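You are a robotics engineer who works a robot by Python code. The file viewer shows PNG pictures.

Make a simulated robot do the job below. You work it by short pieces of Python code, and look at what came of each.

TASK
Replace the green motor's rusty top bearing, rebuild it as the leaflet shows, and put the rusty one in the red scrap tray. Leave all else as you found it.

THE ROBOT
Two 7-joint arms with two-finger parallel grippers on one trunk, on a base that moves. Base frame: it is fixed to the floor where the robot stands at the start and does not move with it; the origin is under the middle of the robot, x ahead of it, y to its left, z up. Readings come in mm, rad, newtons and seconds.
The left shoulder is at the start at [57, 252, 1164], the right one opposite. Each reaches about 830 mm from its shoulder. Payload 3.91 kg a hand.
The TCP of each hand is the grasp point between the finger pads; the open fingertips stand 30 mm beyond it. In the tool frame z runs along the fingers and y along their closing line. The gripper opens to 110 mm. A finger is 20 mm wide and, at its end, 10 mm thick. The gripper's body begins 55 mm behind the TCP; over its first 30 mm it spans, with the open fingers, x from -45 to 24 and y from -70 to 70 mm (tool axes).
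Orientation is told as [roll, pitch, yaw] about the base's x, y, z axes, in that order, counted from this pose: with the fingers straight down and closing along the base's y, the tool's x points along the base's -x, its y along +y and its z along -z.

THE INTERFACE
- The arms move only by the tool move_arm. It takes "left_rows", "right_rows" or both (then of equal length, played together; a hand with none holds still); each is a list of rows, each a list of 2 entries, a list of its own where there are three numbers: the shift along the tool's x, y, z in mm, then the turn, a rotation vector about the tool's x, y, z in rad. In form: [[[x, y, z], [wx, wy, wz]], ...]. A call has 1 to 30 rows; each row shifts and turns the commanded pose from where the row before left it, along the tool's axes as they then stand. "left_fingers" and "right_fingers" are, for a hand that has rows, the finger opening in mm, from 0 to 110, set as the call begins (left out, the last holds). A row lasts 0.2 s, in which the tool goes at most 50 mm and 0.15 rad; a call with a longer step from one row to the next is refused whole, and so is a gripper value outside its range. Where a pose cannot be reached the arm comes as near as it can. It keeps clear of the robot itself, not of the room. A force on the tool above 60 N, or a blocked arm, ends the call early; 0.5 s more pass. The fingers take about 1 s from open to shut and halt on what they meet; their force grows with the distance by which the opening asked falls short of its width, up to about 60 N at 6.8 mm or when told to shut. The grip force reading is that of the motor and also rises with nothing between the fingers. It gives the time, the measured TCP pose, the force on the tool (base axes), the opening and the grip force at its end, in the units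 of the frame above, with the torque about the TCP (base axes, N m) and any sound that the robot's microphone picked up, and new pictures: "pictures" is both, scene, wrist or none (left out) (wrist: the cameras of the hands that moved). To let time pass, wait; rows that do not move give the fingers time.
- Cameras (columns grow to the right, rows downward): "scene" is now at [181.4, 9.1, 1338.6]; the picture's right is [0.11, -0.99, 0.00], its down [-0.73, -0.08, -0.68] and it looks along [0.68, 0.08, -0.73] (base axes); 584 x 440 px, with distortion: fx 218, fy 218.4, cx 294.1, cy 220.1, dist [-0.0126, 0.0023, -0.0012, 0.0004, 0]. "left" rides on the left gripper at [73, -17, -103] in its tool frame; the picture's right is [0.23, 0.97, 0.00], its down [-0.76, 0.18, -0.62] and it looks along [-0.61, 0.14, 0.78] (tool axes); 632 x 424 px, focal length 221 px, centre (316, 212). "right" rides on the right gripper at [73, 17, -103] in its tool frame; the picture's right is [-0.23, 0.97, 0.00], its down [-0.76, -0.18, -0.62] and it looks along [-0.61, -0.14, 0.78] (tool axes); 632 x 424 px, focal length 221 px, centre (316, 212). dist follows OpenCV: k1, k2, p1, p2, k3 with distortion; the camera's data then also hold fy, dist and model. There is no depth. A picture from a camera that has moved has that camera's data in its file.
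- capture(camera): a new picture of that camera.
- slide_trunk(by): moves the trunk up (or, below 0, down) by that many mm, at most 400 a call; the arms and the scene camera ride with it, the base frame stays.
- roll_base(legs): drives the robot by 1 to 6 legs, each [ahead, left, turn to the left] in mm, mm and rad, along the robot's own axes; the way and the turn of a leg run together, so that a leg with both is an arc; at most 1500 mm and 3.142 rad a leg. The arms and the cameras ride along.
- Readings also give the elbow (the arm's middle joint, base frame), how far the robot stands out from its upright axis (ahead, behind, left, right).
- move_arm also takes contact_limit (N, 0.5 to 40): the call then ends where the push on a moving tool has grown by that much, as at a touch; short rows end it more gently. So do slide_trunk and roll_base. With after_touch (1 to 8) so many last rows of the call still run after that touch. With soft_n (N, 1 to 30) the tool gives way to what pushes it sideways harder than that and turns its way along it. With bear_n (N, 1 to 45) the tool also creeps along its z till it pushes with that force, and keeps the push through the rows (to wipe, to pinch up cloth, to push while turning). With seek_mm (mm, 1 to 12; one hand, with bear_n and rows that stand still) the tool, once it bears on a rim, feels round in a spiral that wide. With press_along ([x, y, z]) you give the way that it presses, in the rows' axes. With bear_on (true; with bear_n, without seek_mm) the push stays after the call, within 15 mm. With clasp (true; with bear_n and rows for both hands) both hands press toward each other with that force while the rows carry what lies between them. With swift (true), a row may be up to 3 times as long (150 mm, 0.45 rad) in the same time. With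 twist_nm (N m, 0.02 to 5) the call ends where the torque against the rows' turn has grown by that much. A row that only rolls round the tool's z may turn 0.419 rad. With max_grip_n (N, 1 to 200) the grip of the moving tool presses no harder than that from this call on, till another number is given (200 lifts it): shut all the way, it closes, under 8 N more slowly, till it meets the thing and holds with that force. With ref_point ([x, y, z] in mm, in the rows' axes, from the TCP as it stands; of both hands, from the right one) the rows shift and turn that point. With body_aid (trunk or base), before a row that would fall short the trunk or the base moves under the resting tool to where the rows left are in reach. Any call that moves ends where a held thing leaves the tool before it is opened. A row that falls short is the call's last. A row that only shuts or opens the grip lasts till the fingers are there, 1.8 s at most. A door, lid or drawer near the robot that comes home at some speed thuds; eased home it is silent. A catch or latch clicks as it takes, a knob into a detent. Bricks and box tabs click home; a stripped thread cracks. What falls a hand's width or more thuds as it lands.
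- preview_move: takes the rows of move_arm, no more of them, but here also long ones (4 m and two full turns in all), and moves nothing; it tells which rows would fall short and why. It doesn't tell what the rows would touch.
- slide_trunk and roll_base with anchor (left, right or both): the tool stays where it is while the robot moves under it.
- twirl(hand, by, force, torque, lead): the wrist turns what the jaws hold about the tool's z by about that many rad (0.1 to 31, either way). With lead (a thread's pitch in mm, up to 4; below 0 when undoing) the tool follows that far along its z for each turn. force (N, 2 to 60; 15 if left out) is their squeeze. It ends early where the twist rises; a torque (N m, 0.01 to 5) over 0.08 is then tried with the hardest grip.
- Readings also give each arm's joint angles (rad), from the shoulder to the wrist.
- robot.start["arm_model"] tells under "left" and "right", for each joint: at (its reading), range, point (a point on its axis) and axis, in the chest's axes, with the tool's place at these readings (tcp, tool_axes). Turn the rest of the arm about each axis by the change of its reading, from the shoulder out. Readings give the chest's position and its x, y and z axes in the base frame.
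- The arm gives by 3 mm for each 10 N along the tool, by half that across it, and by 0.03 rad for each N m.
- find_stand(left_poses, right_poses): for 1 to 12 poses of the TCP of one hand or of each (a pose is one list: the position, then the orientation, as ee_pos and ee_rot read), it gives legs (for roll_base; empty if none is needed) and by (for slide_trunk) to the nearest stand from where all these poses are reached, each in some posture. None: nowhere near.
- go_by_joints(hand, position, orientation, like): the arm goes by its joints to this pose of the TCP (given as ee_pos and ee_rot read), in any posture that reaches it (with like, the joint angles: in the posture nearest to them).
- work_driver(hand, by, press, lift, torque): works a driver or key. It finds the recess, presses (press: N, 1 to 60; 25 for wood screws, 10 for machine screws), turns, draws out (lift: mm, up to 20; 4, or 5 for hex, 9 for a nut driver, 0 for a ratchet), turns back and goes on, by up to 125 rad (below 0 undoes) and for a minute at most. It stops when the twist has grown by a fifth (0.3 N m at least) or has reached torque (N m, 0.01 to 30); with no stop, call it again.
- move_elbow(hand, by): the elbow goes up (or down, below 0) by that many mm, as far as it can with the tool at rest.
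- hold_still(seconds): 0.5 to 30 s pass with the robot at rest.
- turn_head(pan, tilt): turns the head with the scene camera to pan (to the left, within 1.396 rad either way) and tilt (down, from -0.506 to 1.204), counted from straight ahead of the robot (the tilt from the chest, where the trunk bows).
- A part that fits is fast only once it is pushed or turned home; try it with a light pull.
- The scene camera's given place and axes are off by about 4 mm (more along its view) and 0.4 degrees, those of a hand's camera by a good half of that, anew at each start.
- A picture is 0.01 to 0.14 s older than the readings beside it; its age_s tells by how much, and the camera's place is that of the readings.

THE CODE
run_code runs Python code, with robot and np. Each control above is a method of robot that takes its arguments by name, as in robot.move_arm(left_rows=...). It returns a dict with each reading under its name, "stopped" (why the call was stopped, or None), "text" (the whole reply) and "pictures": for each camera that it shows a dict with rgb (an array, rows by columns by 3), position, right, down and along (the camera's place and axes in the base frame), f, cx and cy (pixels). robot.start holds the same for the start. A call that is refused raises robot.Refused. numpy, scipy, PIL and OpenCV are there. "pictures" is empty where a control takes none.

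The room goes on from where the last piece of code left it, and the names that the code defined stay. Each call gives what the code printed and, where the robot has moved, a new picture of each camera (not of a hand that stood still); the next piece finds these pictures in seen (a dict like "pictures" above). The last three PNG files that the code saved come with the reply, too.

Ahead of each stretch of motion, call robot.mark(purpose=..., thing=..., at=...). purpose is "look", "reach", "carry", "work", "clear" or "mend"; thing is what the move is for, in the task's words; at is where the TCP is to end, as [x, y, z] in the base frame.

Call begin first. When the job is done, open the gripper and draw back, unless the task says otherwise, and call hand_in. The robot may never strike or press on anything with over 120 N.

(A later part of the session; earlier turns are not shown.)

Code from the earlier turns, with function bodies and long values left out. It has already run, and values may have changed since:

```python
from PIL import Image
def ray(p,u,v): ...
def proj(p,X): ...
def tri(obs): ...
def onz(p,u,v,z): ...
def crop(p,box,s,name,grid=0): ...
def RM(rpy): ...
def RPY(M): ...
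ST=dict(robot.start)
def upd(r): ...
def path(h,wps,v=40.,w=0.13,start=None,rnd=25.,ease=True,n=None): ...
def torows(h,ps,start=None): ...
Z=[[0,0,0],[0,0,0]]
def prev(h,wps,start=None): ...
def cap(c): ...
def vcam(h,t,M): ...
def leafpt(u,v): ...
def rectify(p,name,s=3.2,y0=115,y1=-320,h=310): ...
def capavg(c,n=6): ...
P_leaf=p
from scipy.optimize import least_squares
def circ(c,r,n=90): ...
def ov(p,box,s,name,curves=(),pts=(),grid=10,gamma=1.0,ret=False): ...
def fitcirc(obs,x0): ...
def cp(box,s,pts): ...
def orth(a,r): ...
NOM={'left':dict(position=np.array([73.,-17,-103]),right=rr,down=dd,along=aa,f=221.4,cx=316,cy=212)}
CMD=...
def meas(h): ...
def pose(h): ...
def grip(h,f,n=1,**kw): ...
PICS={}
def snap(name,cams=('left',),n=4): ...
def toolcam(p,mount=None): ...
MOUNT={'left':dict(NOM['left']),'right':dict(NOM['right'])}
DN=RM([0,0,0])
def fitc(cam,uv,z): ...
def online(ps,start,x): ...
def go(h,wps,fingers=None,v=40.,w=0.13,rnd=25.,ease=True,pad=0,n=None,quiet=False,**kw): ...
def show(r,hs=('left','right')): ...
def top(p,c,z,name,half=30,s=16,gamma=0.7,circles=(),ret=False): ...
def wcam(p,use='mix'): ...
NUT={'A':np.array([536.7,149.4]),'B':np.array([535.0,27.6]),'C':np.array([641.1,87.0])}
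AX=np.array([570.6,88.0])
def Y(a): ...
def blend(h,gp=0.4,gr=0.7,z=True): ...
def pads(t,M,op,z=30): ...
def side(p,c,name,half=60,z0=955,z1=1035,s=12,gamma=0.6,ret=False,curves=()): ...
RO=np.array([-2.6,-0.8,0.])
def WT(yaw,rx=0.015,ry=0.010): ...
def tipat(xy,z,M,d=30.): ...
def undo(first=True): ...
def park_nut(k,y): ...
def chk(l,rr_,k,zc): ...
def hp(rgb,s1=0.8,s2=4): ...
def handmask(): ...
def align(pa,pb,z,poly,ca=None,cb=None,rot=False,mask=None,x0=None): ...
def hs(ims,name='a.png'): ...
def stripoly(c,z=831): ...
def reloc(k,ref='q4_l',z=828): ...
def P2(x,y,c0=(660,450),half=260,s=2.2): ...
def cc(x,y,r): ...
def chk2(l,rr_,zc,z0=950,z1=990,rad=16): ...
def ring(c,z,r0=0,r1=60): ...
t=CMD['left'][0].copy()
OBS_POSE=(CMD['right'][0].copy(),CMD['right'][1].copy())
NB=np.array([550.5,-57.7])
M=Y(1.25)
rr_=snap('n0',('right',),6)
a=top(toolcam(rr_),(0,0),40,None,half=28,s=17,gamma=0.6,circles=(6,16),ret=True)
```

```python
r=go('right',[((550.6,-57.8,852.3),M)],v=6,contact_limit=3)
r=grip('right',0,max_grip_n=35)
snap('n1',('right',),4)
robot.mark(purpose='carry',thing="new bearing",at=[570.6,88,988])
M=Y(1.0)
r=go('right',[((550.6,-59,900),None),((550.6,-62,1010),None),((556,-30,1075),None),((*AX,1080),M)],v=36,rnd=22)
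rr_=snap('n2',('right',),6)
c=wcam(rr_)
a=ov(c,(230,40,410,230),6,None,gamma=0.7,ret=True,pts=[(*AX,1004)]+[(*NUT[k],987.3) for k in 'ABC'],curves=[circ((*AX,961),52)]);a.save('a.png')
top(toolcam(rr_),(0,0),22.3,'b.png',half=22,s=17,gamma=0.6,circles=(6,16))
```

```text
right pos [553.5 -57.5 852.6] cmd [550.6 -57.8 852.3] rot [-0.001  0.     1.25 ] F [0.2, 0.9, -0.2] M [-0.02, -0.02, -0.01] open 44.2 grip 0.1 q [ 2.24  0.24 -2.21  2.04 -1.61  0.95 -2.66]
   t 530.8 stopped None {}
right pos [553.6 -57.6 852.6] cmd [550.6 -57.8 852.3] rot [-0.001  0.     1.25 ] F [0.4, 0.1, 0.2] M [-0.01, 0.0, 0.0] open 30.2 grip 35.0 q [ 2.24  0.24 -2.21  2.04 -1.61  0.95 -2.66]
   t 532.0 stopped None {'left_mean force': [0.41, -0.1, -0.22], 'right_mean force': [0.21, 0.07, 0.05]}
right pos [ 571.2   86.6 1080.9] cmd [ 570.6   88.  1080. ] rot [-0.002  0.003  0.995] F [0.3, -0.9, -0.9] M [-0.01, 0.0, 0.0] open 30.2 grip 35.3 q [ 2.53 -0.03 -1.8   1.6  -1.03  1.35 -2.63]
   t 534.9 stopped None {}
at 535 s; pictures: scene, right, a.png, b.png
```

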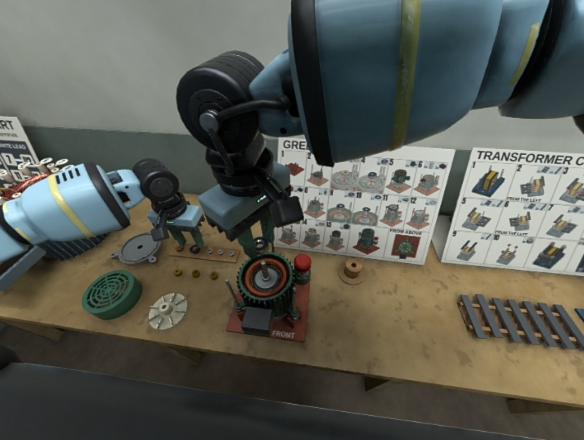

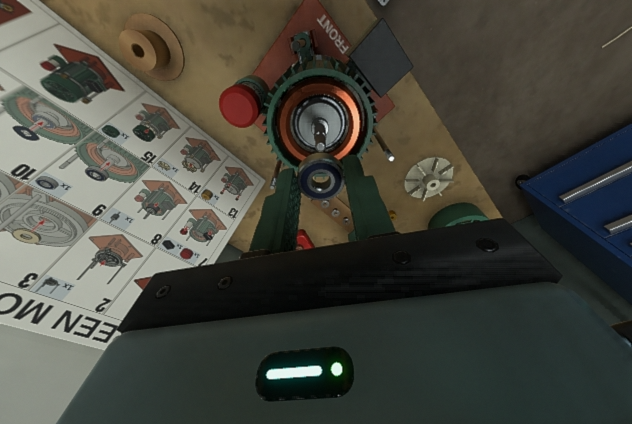

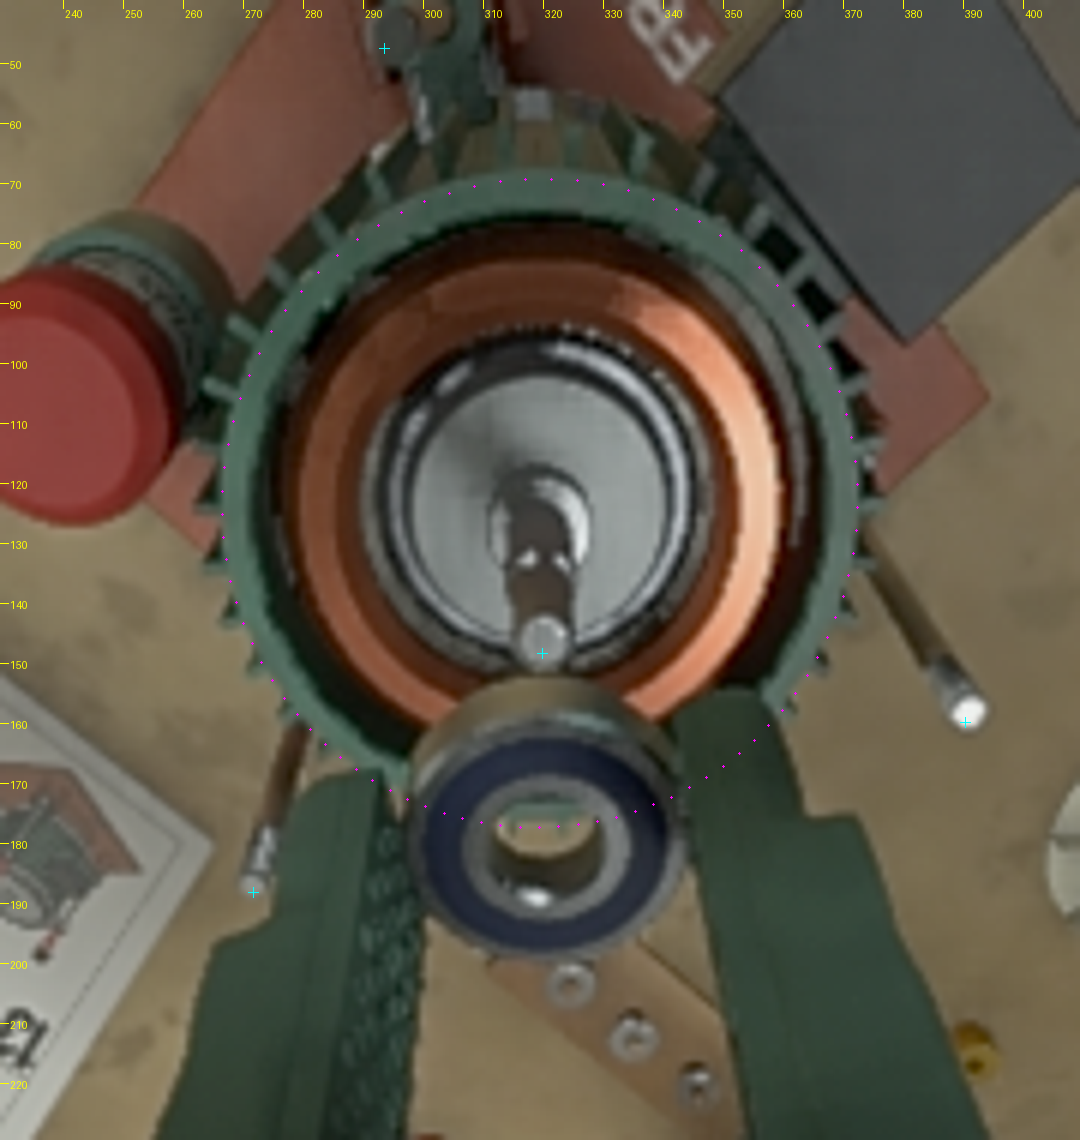

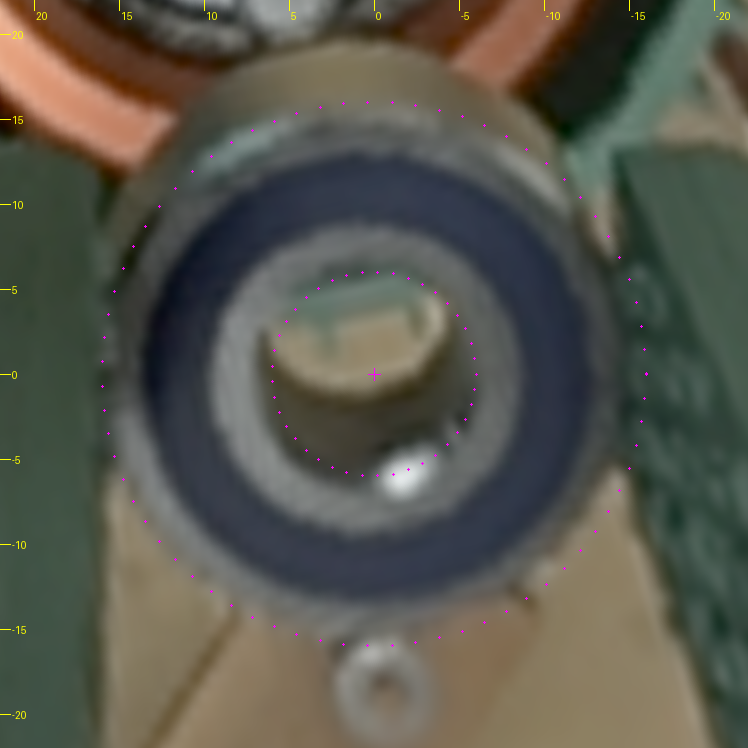

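```python
tc=toolcam(rr_);Mm=rr_['meas'][1]
def fitpos(p,obs):
    """TCP position from known world points seen at given pixels (orientation from the reading)"""
    M=p['meas'][1];m=MOUNT[p['hand']]
    def cam(t): return dict(position=t+M@m['position'],right=M@m['right'],down=M@m['down'],along=M@m['along'],f=221.4,cx=316,cy=212)
    X=np.array([o[0] for o in obs],float);U=np.array([o[1] for o in obs],float)
    s=least_squares(lambda t:(proj(cam(t),X)-U).ravel(),p['meas'][0]);return s.x,s.fun.reshape(-1,2).round(1).tolist()
RODS={k:(*NUT[k],987.3) for k in 'ABC'}
tt,res=fitpos(rr_,[(RODS['A'],(391,158)),(RODS['B'],(294,45.5)),(RODS['C'],(271.8,186.7)),((*AX,1003.7),(320.2,145.9))]);print(tt,res)
d=Mm@onz(tc,320.2,145.9,tt[2]-1003.7)-Mm@np.array([-0.2,0.45,22.3]);print('shaft minus bearing',d)
t,M=CMD['right']
CMD['right']=(np.array([AX[0]-d[0],AX[1]-d[1],(tt[2]+1080.5)/2]),Mm)
r=go('right',[((*AX,1060),M),((*AX,1040),M)],v=10,rnd=0)
rr_=snap('n3',('right',),6)
c=wcam(rr_)
a=ov(c,(200,20,440,260),5,None,gamma=0.7,ret=True,pts=[(*AX,1004)]+[(*NUT[k],987.3) for k in 'ABC'],curves=[circ((*AX,961),52)]);a.save('a.png')
top(toolcam(rr_),(0,0),36,'b.png',half=22,s=17,gamma=0.6,circles=(4.5,))
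```

```text
[ 571.9907   88.0091 1081.5702] [[-0.3, 0.1], [0.0, -0.3], [0.2, -0.2], [0.0, 0.4]]
shaft minus bearing [ -1.3334  -0.5941 -55.5684]
right pos [ 570.8   87.5 1040.7] cmd [ 570.6   88.  1040. ] rot [ 0.003 -0.003  1.005] F [0.4, 0.4, -0.1] M [0.02, -0.03, 0.0] open 30.2 grip 35.2 q [ 2.48 -0.04 -1.85  1.65 -1.09  1.26 -2.61]
   t 536.4 stopped None {}
at 536 s; pictures: scene, right, a.png, b.png
```

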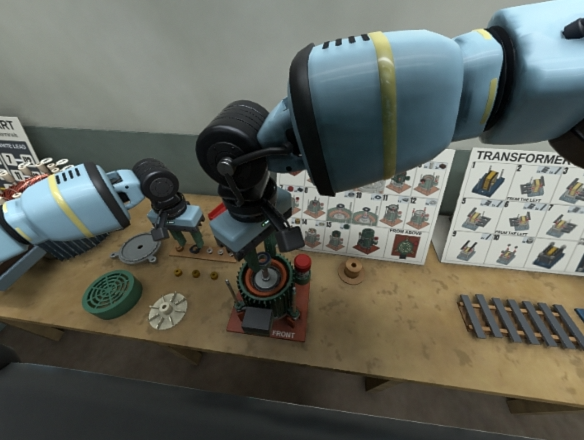

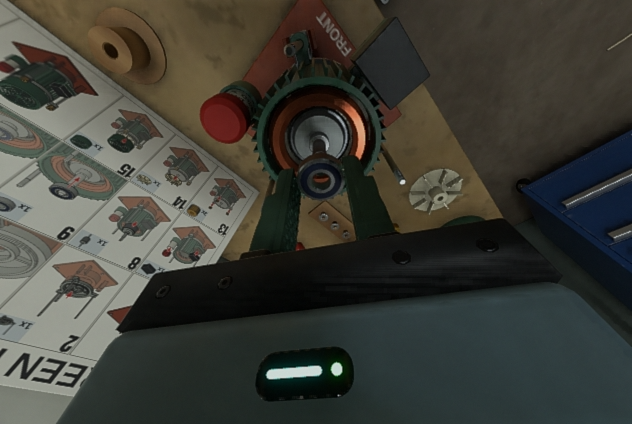

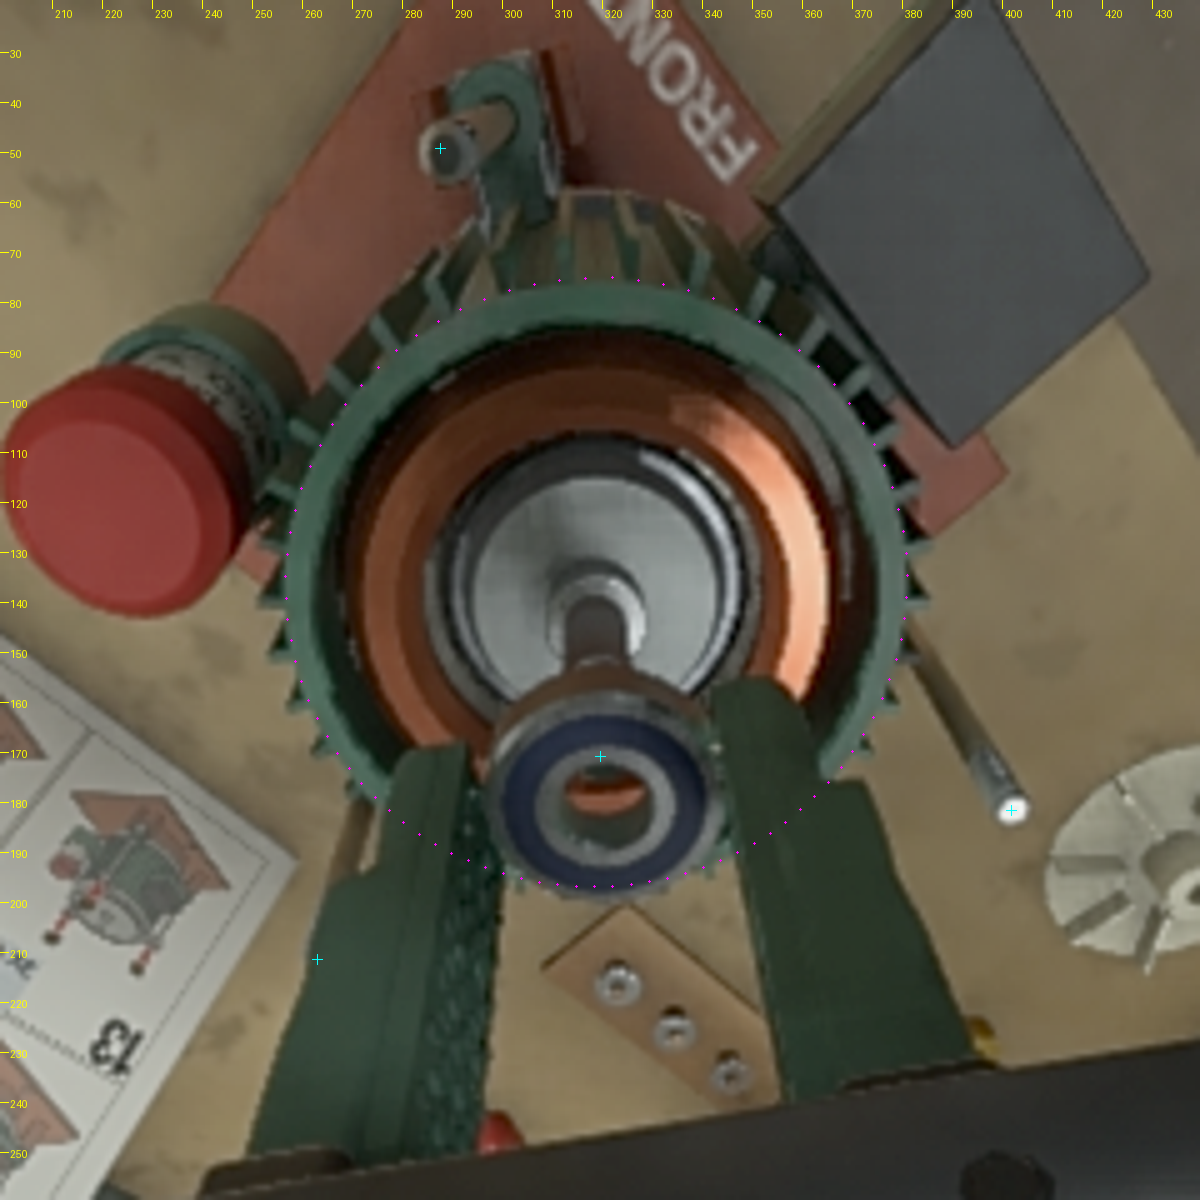

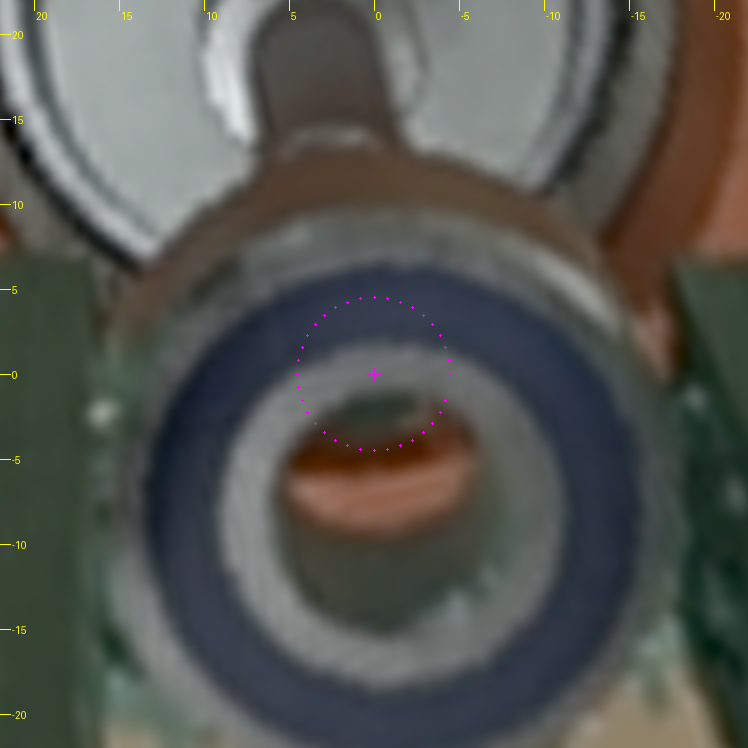

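```python
tt,res=fitpos(rr_,[(RODS['A'],(402.2,181.2)),(RODS['B'],(288.5,50.2))]);print(tt,res, tt+rr_['meas'][1]@[-0.2,0.45,27])
r=go('right',[((*AX,1016),M)],v=3,ease=False,contact_limit=4)
if not r['stopped']:
    r=go('right',[((*AX,984),M)],v=1.6,ease=False,contact_limit=6)
rr_=snap('n4',('right',),6)
c=wcam(rr_)
a=ov(c,(200,20,440,260),5,None,gamma=0.7,ret=True,pts=[(*AX,1004)]+[(*NUT[k],987.3) for k in 'ABC'],curves=[circ((*AX,961),52)]);a.save('a.png')
```

```text
[ 570.6891   87.0471 1041.4457] [[-0.2, 0.2], [0.2, -0.1]] [ 570.3915   87.569  1014.4479]
right pos [ 569.2   87.1 1015.6] cmd [ 570.6   88.  1016. ] rot [ 0.003 -0.003  1.005] F [0.4, -0.2, -0.6] M [0.0, 0.01, -0.03] open 30.2 grip 35.1 q [ 2.44 -0.05 -1.88  1.66 -1.13  1.22 -2.58]
   t 538.4 stopped None {}
right pos [570.1  87.5 989.6] cmd [570.6  88.  989.6] rot [ 0.003 -0.003  1.005] F [-0.3, -1.3, 0.8] M [-0.02, 0.02, -0.02] open 30.2 grip 35.2 q [ 2.4  -0.06 -1.92  1.67 -1.17  1.19 -2.57]
   t 542.7 stopped stopped in row 19 (right hand): the force on the tool changed by as much as was asked; the commanded pose now lies on the row's line, as far along as the tool got {}
at 543 s; pictures: scene, right, a.png
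```

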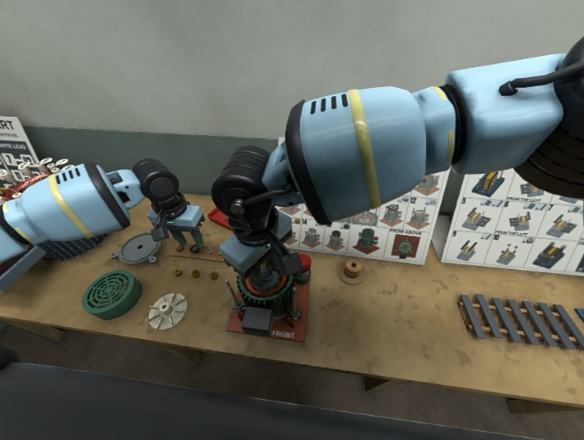

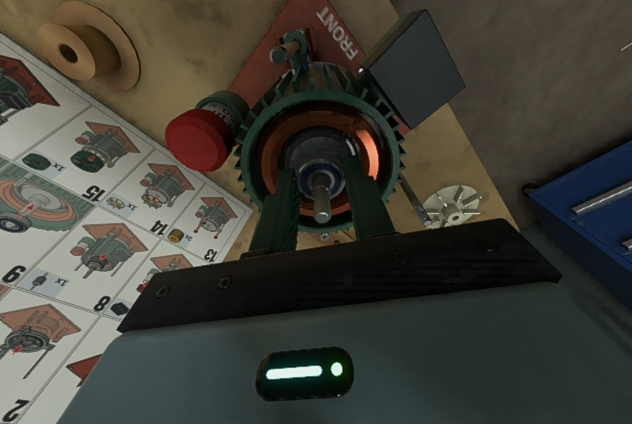

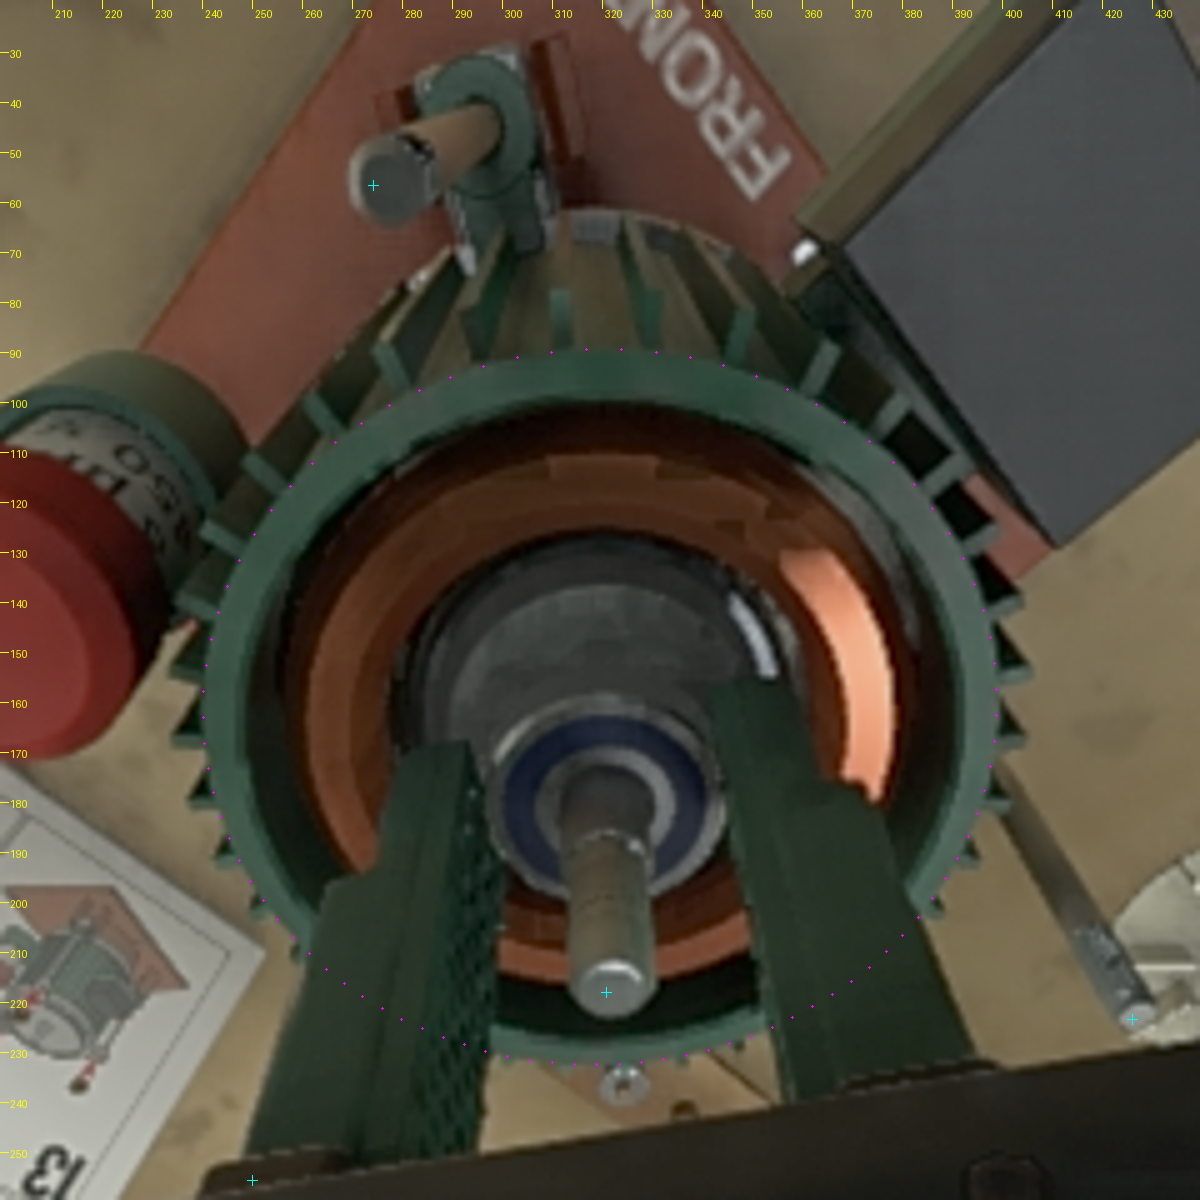

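```python
robot.mark(purpose='work',thing="new bearing",at=[570.6,88,988])
keep=CMD['right']
r=upd(robot.move_arm(right_rows=[Z]*5,bear_n=12));show(r,('right',))
rr_=snap('n5',('right',),4)
x,c=align(PICS['n4_r'],rr_,955,ring(wcam(PICS['n4_r'],'meas'),955));print('moved',rr_['meas'][0]+x-PICS['n4_r']['meas'][0])
robot.mark(purpose='clear',thing="new bearing",at=list(OBS_POSE[0]))
CMD['right']=(np.array([*keep[0][:2],ST['right_ee_pos'][2]]),keep[1])
r=grip('right',41)
r=go('right',[((*AX,1020),None)],v=12,ease=False,quiet=True)
r=go('right',[((*AX,1062),None),((590,0,1085),RM([0,-0.45,1.0])),(OBS_POSE[0],OBS_POSE[1])],v=30,w=0.12,rnd=20)
rr_=snap('n6',('right',),8)
a=side(PICS['s4_r'],AX+RO[:2]+[0.3,0],None,half=42,z0=945,z1=1010,s=10,gamma=0.5,ret=True)
b=side(rr_,AX+RO[:2]+[0.3,0],None,half=42,z0=945,z1=1010,s=10,gamma=0.5,ret=True)
hs([a,b])
```

```text
right pos [571.   89.4 989.3] cmd [570.6  88.  989.6] rot [ 0.002 -0.007  1.003] F [0.9, -1.5, 11.1] M [-0.05, -0.03, -0.03] open 30.4 grip 34.5 q [ 2.4  -0.06 -1.92  1.66 -1.18  1.19 -2.56]
   t 543.8 stopped None {'left_mean force': [-0.28, 0.09, 0.27], 'right_mean force': [-0.16, -1.58, 10.61]}
moved [ 0.3277  0.6849 -0.1821]
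right pos [571.5  90.  989.8] cmd [570.6  88.  989.3] rot [ 0.001 -0.005  1.002] F [0.1, 0.1, -0.7] M [-0.02, 0.04, 0.03] open 41.2 grip 0.1 q [ 2.4  -0.06 -1.91  1.66 -1.18  1.19 -2.56]
   t 544.9 stopped None {'left_mean force': [0.53, -0.14, -0.18], 'right_mean force': [-0.5, -0.24, -0.1]}
right pos [ 623.2 -102.3 1041.9] cmd [ 621.2 -101.5 1047.2] rot [ 0.005 -1.103  1.001] F [0.9, -1.0, -0.3] M [-0.02, -0.01, -0.01] open 41.2 grip 0.0 q [ 2.16  1.06 -1.9   2.37 -2.38  0.4  -2.31]
   t 549.0 stopped None {}
at 549 s; pictures: scene, right, a.png
```

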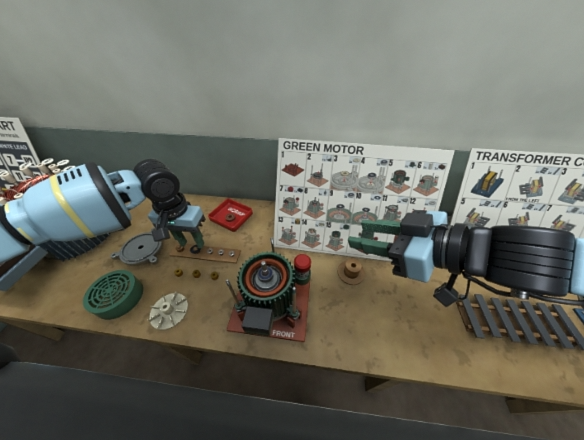

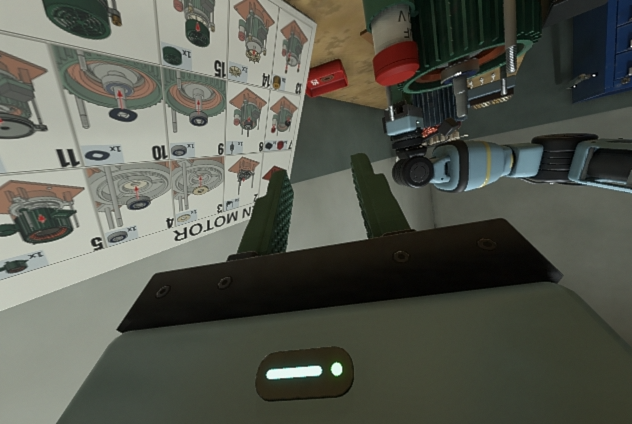

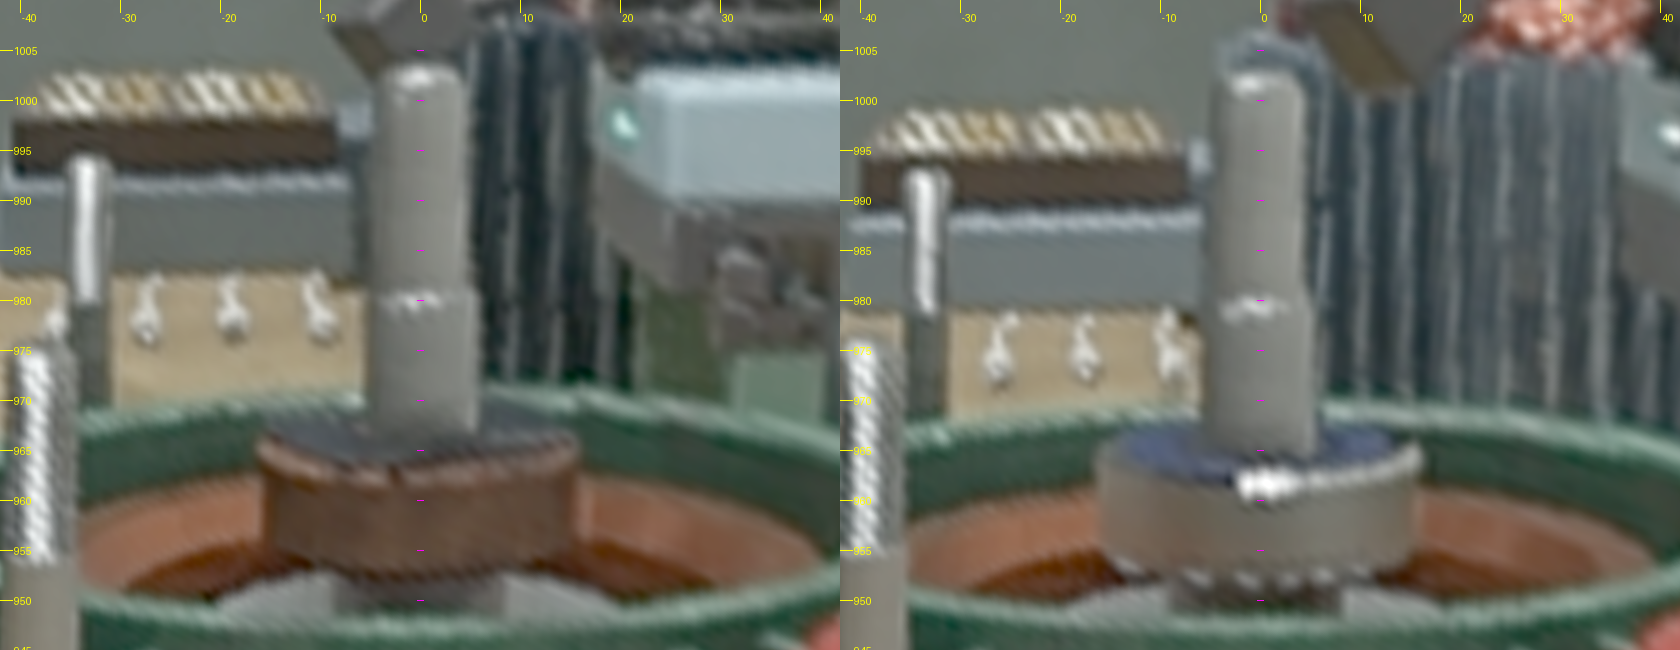

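```python
print(list(PICS.keys()))
print(CMD['left'], meas('left'))
```

```text
['c1_l', 'c1_r', 'c2_l', 'c2_r', 'c3_l', 'c3_r', 'c4_l', 'f0_s', 'f0_r', 'f1_l', 'f1_r', 'f2_l', 'f2_r', 'f3_l', 'f3_r', 'f4_l', 'f4_s', 'f4_r', 'b1_l', 'b1_r', 'b2_l', 'b2_r', 'b3_l', 'b3_r', 'b4_l', 'b4_r', 'b5_l', 'b6_l', 'w0_l', 'w1_l', 'w1_r', 'w2_l', 'w2_r', 'w3_l', 'w3_r', 'w4_l', 'w4_r', 'w5_l', 'w5_r', 'w6_l', 'w6_r', 'w6_s', 'p0_l', 'p1_l', 'p2_l', 'p3_l', 'p4_l', 'p5_l', 'p6_l', 'c10_l', 'c10_r', 'c11_l', 'c11_r', 'c12_l', 'c12_r', 'offC_l', 'wc0_l', 'wc0_r', 'wc1_l', 'wc1_r', 'wc2_l', 'wc3_l', 'wc3_r', 'wc4_l', 'wc4_r', 'wc5_l', 'wc5_r', 'wc6_l', 'wc7_l', 'wc7_r', 'q1_l', 'q2_l', 'q3_l', 'q4_l', 'q5_l', 'a10_l', 'a10_r', 'a11_l', 'a11_r', 'a12_l', 'a12_r', 'offA_l', 'wa0_l', 'wa0_r', 'wa1_l', 'wa1_r', 'wa2_l', 'r1_l', 'r2_l', 'r3_l', 'r4_l', 's0_l', 's0_r', 's1_l', 's1_r', 's2_l', 's2_r', 's3_l', 's3_r', 's4_l', 's4_r', 's4_s', 's5_l', 'v0_l', 'v0_r', 'v1_l', 'v1_r', 'v2_l', 'v2_r', 'v3_l', 'v3_r', 'v4_l', 'v4_r', 'v5_l', 'v6_l', 'v7_l', 'v8_l', 'k0_l', 'k0_r', 'k1_l', 'k2_l', 'k2_r', 'k3_l', 'k4_l', 'n0_r', 'n1_r', 'n2_r', 'n3_r', 'n4_r', 'n5_r', 'n6_r']
(array([694.5, 331. , 885. ]), array([[-1.,  0.,  0.],
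       [ 0.,  1.,  0.],
       [ 0.,  0., -1.]])) (array([695.4, 332.4, 886.6]), array([[-1.   ,  0.002, -0.001],
       [ 0.002,  1.   ,  0.   ],
       [ 0.001,  0.   , -1.   ]]))
at 549 s; pictures: none, as the robot has not moved
```

```python
snap('m0',('left','right','scene'))
l=PICS['m0_l']
a=ov(toolcam(l),(265,115,365,215),8,None,gamma=0.7,ret=True,curves=[circ((0,0,48.5),15.3,50)])
b=ov(toolcam(PICS['v8_l']),(265,115,365,215),8,None,gamma=0.7,ret=True)
hs([a,b])
Image.fromarray(PICS['m0_s']['rgb']).resize((1168,880),Image.BICUBIC).save('b.png')
for k in ['v0_l','v1_l','v2_l','v3_l','v4_l','v5_l','v6_l','v7_l','v8_l','m0_l']:
    print(k,PICS[k]['meas'][0],PICS[k]['cmd'][0].round(1),[kk for kk in PICS[k] if kk not in('rgb',)][:0])
```

```text
v0_l [ 571.7   87.9 1001.9] [ 570.4   88.1 1001.5] []
v1_l [572.   87.2 998.7] [570.   88.4 999.1] []
v2_l [569.4  88.9 996.9] [569.7  88.6 997.5] []
v3_l [569.3  87.9 996.6] [570.3  88.2 997.4] []
v4_l [ 569.4   88.  1004.6] [ 570.3   88.2 1005.4] []
v5_l [693.4 333.5 890.4] [694.5 332.2 892. ] []
v6_l [693.8 331.5 875.7] [694.5 332.2 876. ] []
v7_l [693.4 330.  866.6] [694.7 331.4 866.6] []
v8_l [695.4 331.5 893.1] [694.7 331.4 891.6] []
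m0_l [695.4 332.4 886.6] [694.5 331.  885. ] []
at 549 s; pictures: a.png, b.png
```

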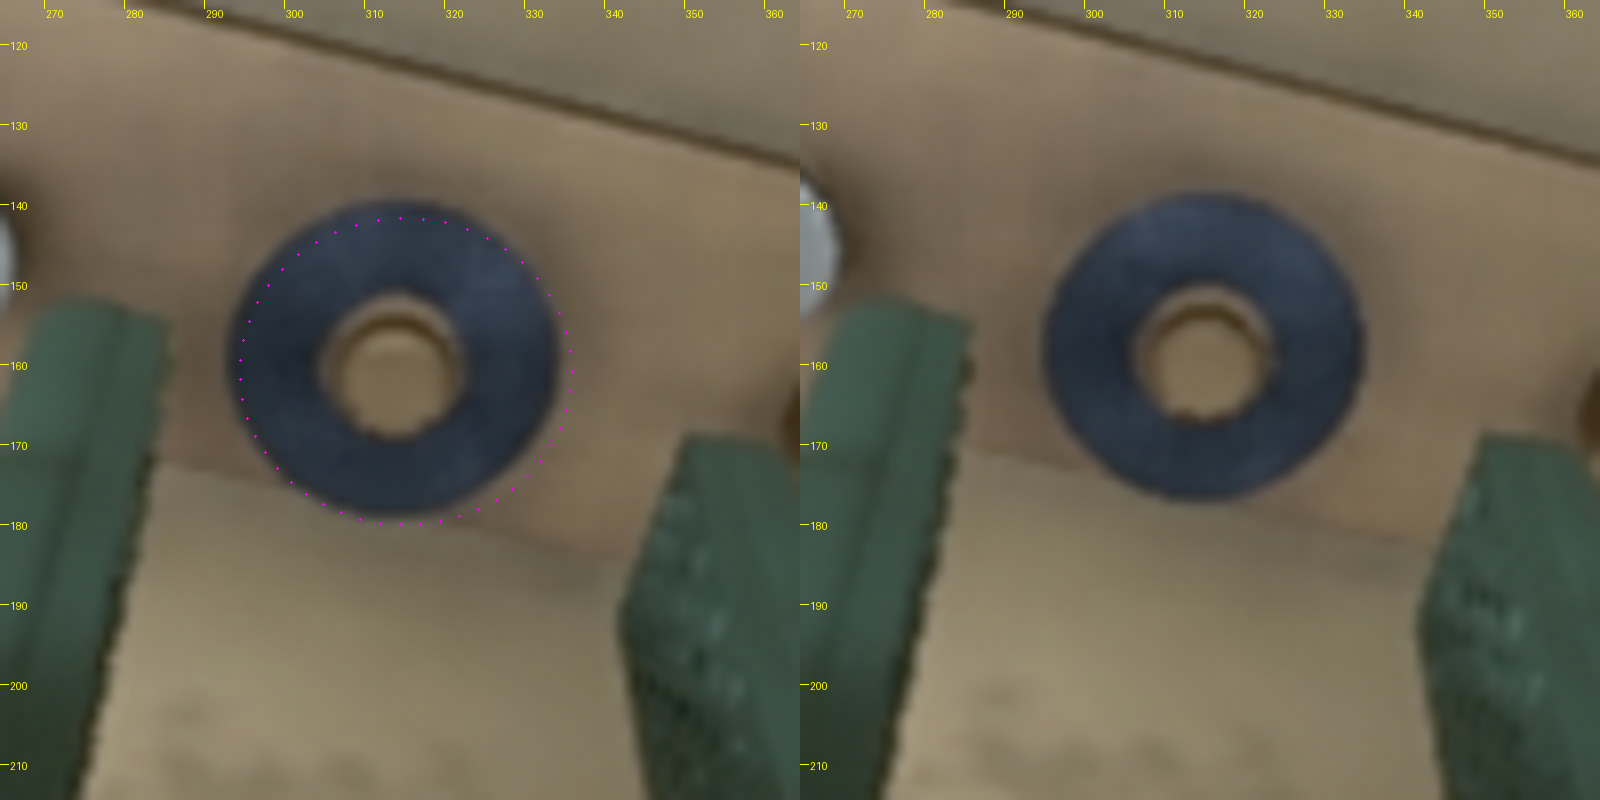

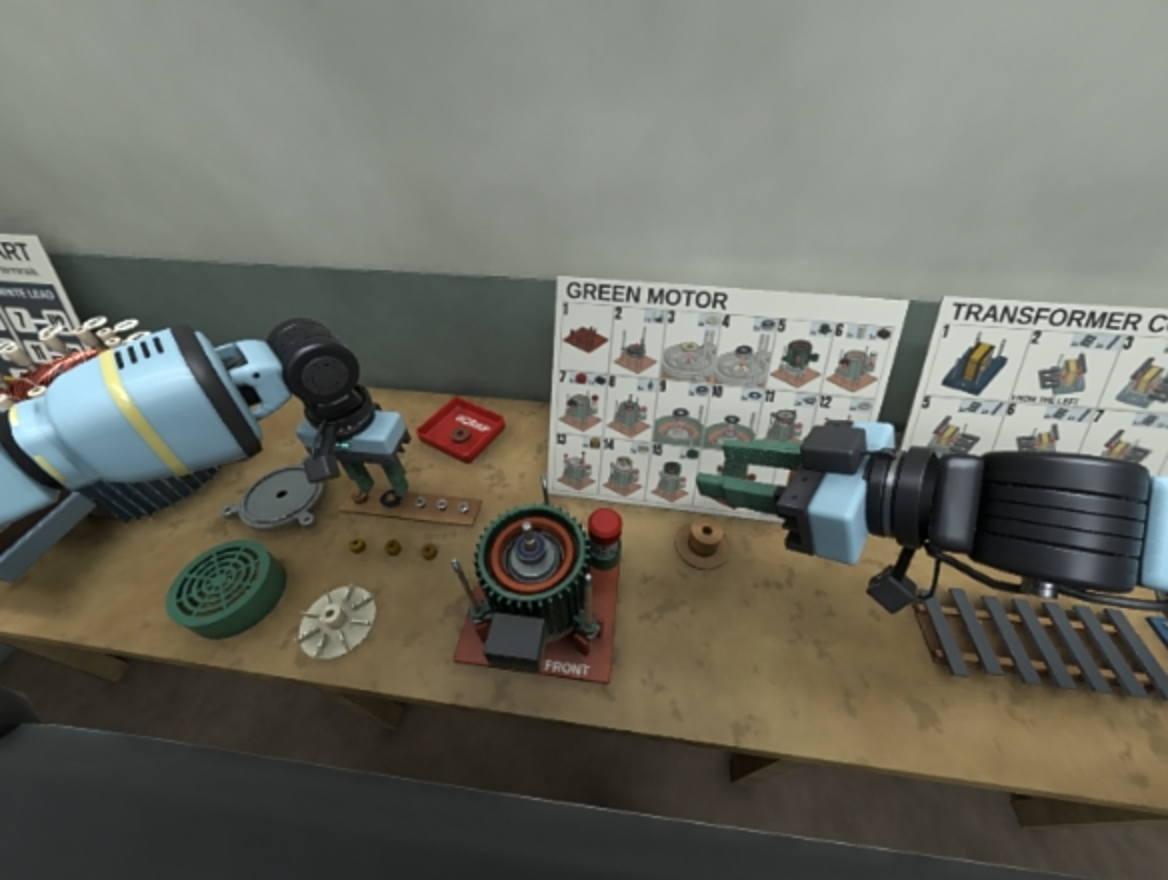

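```python
from scipy.ndimage import map_coordinates as mc, gaussian_filter as gf
def edges(cam,c0,rad,dr=2.0,angs=None,sign=0,chan=None):
    """edge pixels near a circle (level in cam's frame) found by the radial gradient"""
    im=cam['rgb'].astype(float); g=im.mean(2) if chan is None else im@np.array(chan,float)
    angs=np.radians(np.arange(0,360,6) if angs is None else np.array(angs))
    rs=np.arange(rad-dr,rad+dr,0.05);out=[];st=[]
    for a in angs:
        X=np.stack([c0[0]+rs*np.cos(a),c0[1]+rs*np.sin(a),np.full_like(rs,c0[2])],1);uv=proj(cam,X)
        p=mc(g,[uv[:,1],uv[:,0]],order=3,mode='nearest');d=np.gradient(gf(p,4,mode='nearest'))
        d=np.abs(d) if sign==0 else d*sign
        i=np.argmax(d)
        if 2<i<len(rs)-3: out.append(uv[i]);st.append(d[i])
    return np.array(out),np.array(st)
def cfit(cam,c0,rad,free_z=False,free_r=True,it=2,**kw):
    c=np.array(c0,float);r=rad
    for _ in range(it):
        uv,st=edges(cam,c,r,**kw)
        def res(x):
            z=x[2] if free_z else c[2];rr=rad if (free_z or not free_r) else x[2]
            P=np.array([onz(cam,u,v,z) for u,v in uv]);return np.hypot(P[:,0]-x[0],P[:,1]-x[1])-rr
        s=least_squares(res,[c[0],c[1],c[2] if free_z else r],loss='soft_l1',f_scale=0.15)
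        c[:2]=s.x[:2]
        if free_z:c[2]=s.x[2]
        elif free_r:r=s.x[2]
    return c.round(2),round(r,2),round(float(np.median(np.abs(s.fun))),2),len(uv)
for k,z in [('m0_l',48.5),('v8_l',54),('v7_l',28.5),('v6_l',28.5),('v4_l',28.5),('v3_l',28.5)]:
    c=toolcam(PICS[k]);an=None if z>40 else list(range(-55,56,5))+list(range(125,236,5))
    print(k,cfit(c,(0,0,z),15.3,angs=an,sign=1),cfit(c,(0,0,z),15.3,free_z=True,angs=an,sign=1))
hs([ov(toolcam(PICS[k]),(280,135,350,215),8,None,gamma=0.6,ret=True,curves=[circ((0,0,28.5),15.3,50)]) for k in('v3_l','v4_l','v7_l')])
```

```text
m0_l (array([ 0.93, -1.41, 48.5 ]), np.float64(15.44), 0.19, 60) (array([ 1.58, -1.53, 47.13]), 15.3, 0.19, 60)
v8_l (array([-0.22, -0.18, 54.  ]), np.float64(15.45), 0.15, 60) (array([ 0.48, -0.34, 52.48]), 15.3, 0.18, 60)
v7_l (array([-0.18, -0.01, 28.5 ]), np.float64(15.59), 0.24, 46) (array([ 1.17, -0.31, 26.03]), 15.3, 0.24, 46)
v6_l (array([ 0.  ,  0.02, 28.5 ]), np.float64(15.59), 0.32, 46) (array([ 1.46, -0.34, 25.87]), 15.3, 0.35, 46)
v4_l (array([ 0.2 , -0.01, 28.5 ]), np.float64(15.43), 0.44, 46) (array([ 0.88, -0.17, 27.24]), 15.3, 0.45, 46)
v3_l (array([-0.34, -0.4 , 28.5 ]), np.float64(15.79), 0.26, 45) (array([ 2.08, -0.94, 23.99]), 15.3, 0.23, 44)
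at 549 s; pictures: a.png
```

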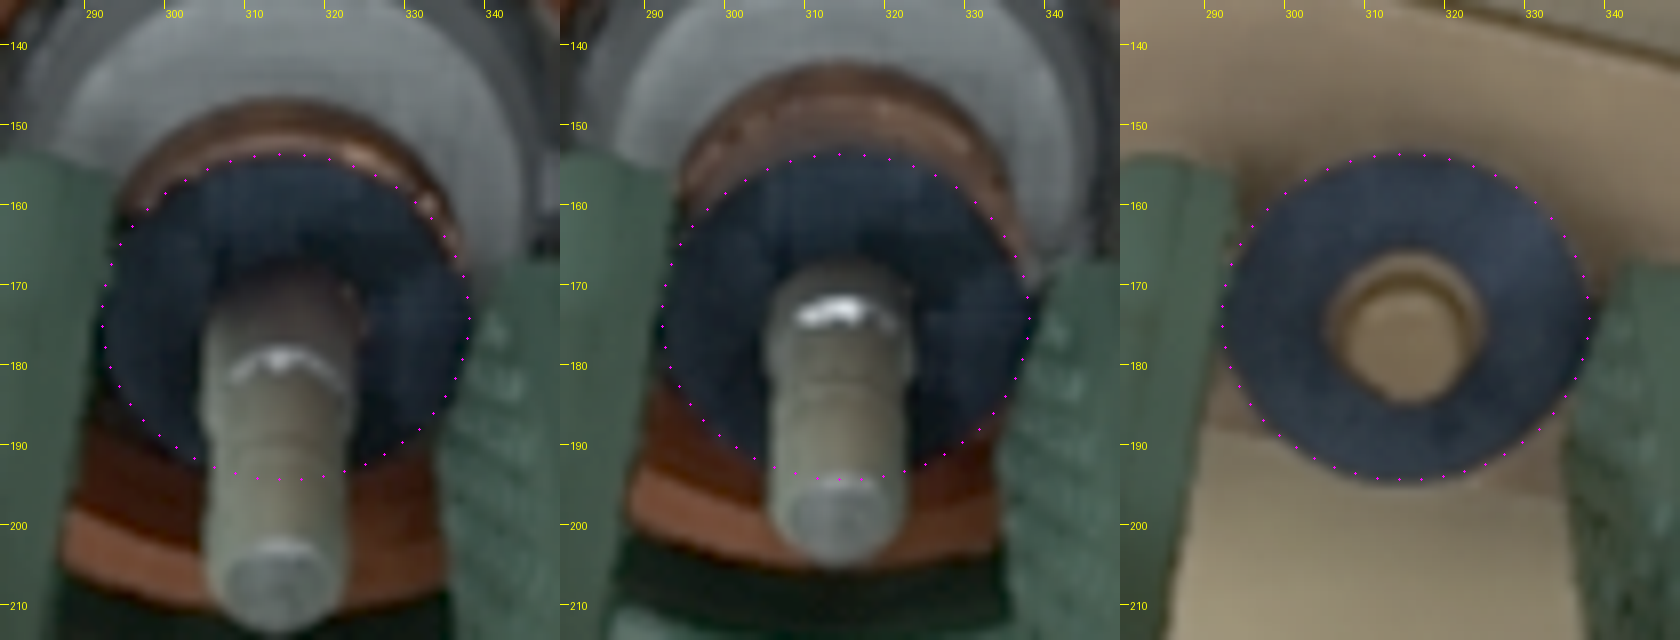

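```python
robot.mark(purpose='reach',thing='wave washer',at=[694.5,331,866])
r=go('left',[((694.4,330.7,865.6),DN)],v=6,fingers=37,contact_limit=3)
l=snap('m1')
c=toolcam(l);print(cfit(c,(0,0,28),15.45,angs=list(range(-65,66,5))+list(range(115,246,5)),sign=1))
ov(c,(280,135,350,215),10,'a.png',gamma=0.6,curves=[circ((0,0,28),15.3,50)])
```

```text
left pos [696.1 331.2 867.1] cmd [694.4 330.7 865.6] rot [ 0.     0.001 -0.002] F [0.3, -0.3, -0.3] M [-0.01, 0.01, 0.02] open 36.4 grip 0.1 q [ 1.67  0.95 -1.45  1.66  1.38 -1.45  0.7 ]
   t 550.4 stopped None {}
(array([ 1.68, -0.65, 28.  ]), np.float64(15.42), 0.27, 54)
at 550 s; pictures: scene, left, a.png
```

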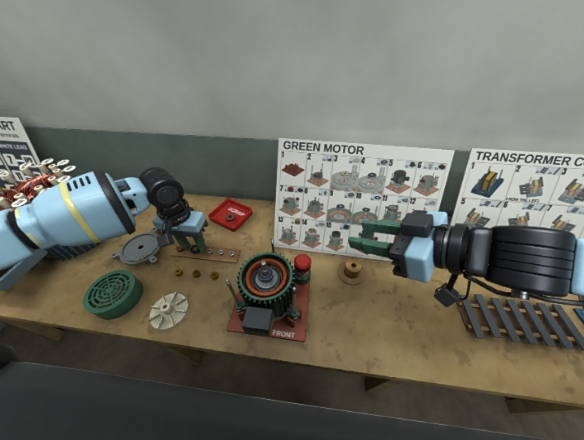

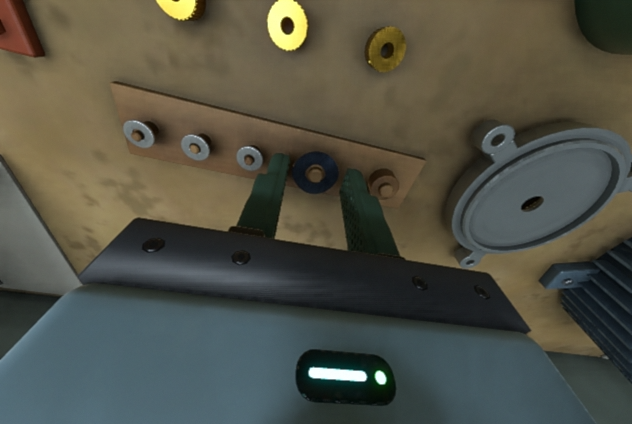

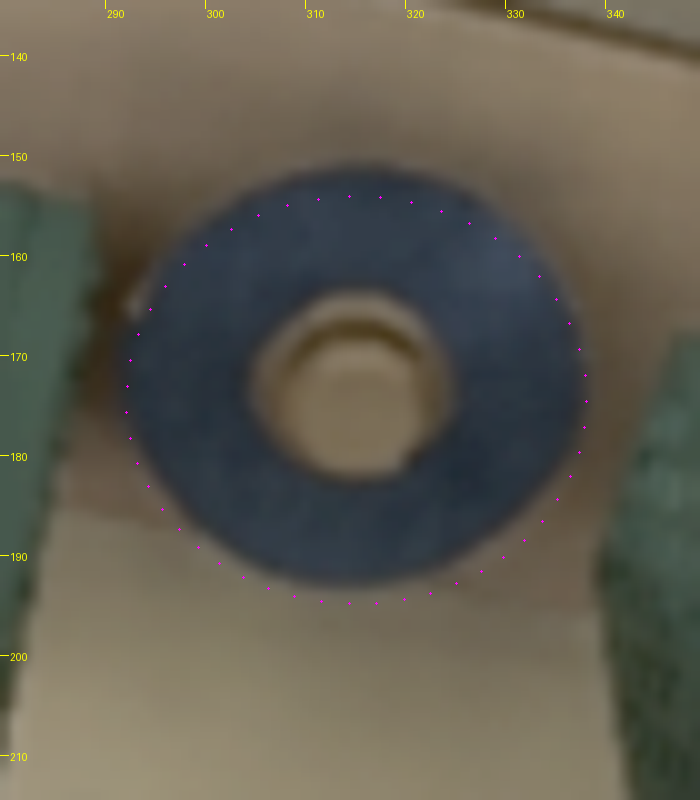

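```python
r=go('left',[((692.9,330.5,864.6),DN)],v=2,contact_limit=3,ease=False,quiet=True)
grip('left',0,max_grip_n=7)
l=snap('m2');an=list(range(-55,56,5))+list(range(125,236,5))
c=toolcam(l);print(cfit(c,(0,0,27.5),15.45,angs=an,sign=1))
ov(c,(280,135,350,215),10,'a.png',gamma=0.6,curves=[circ((0,0,27.5),15.3,50)])
```

```text
left pos [693.8 330.4 865.4] cmd [692.9 330.5 864.6] rot [ 0.     0.001 -0.002] F [-0.3, -0.2, 0.5] M [0.02, 0.03, 0.0] open 30.6 grip 5.9 q [ 1.67  0.96 -1.45  1.66  1.37 -1.45  0.71]
   t 551.6 stopped None {'left_mean force': [-0.3, -0.02, -0.27], 'right_mean force': [0.12, -0.16, -0.04]}
(array([-1.02,  0.23, 27.5 ]), np.float64(15.68), 0.27, 46)
at 552 s; pictures: scene, left, a.png
```

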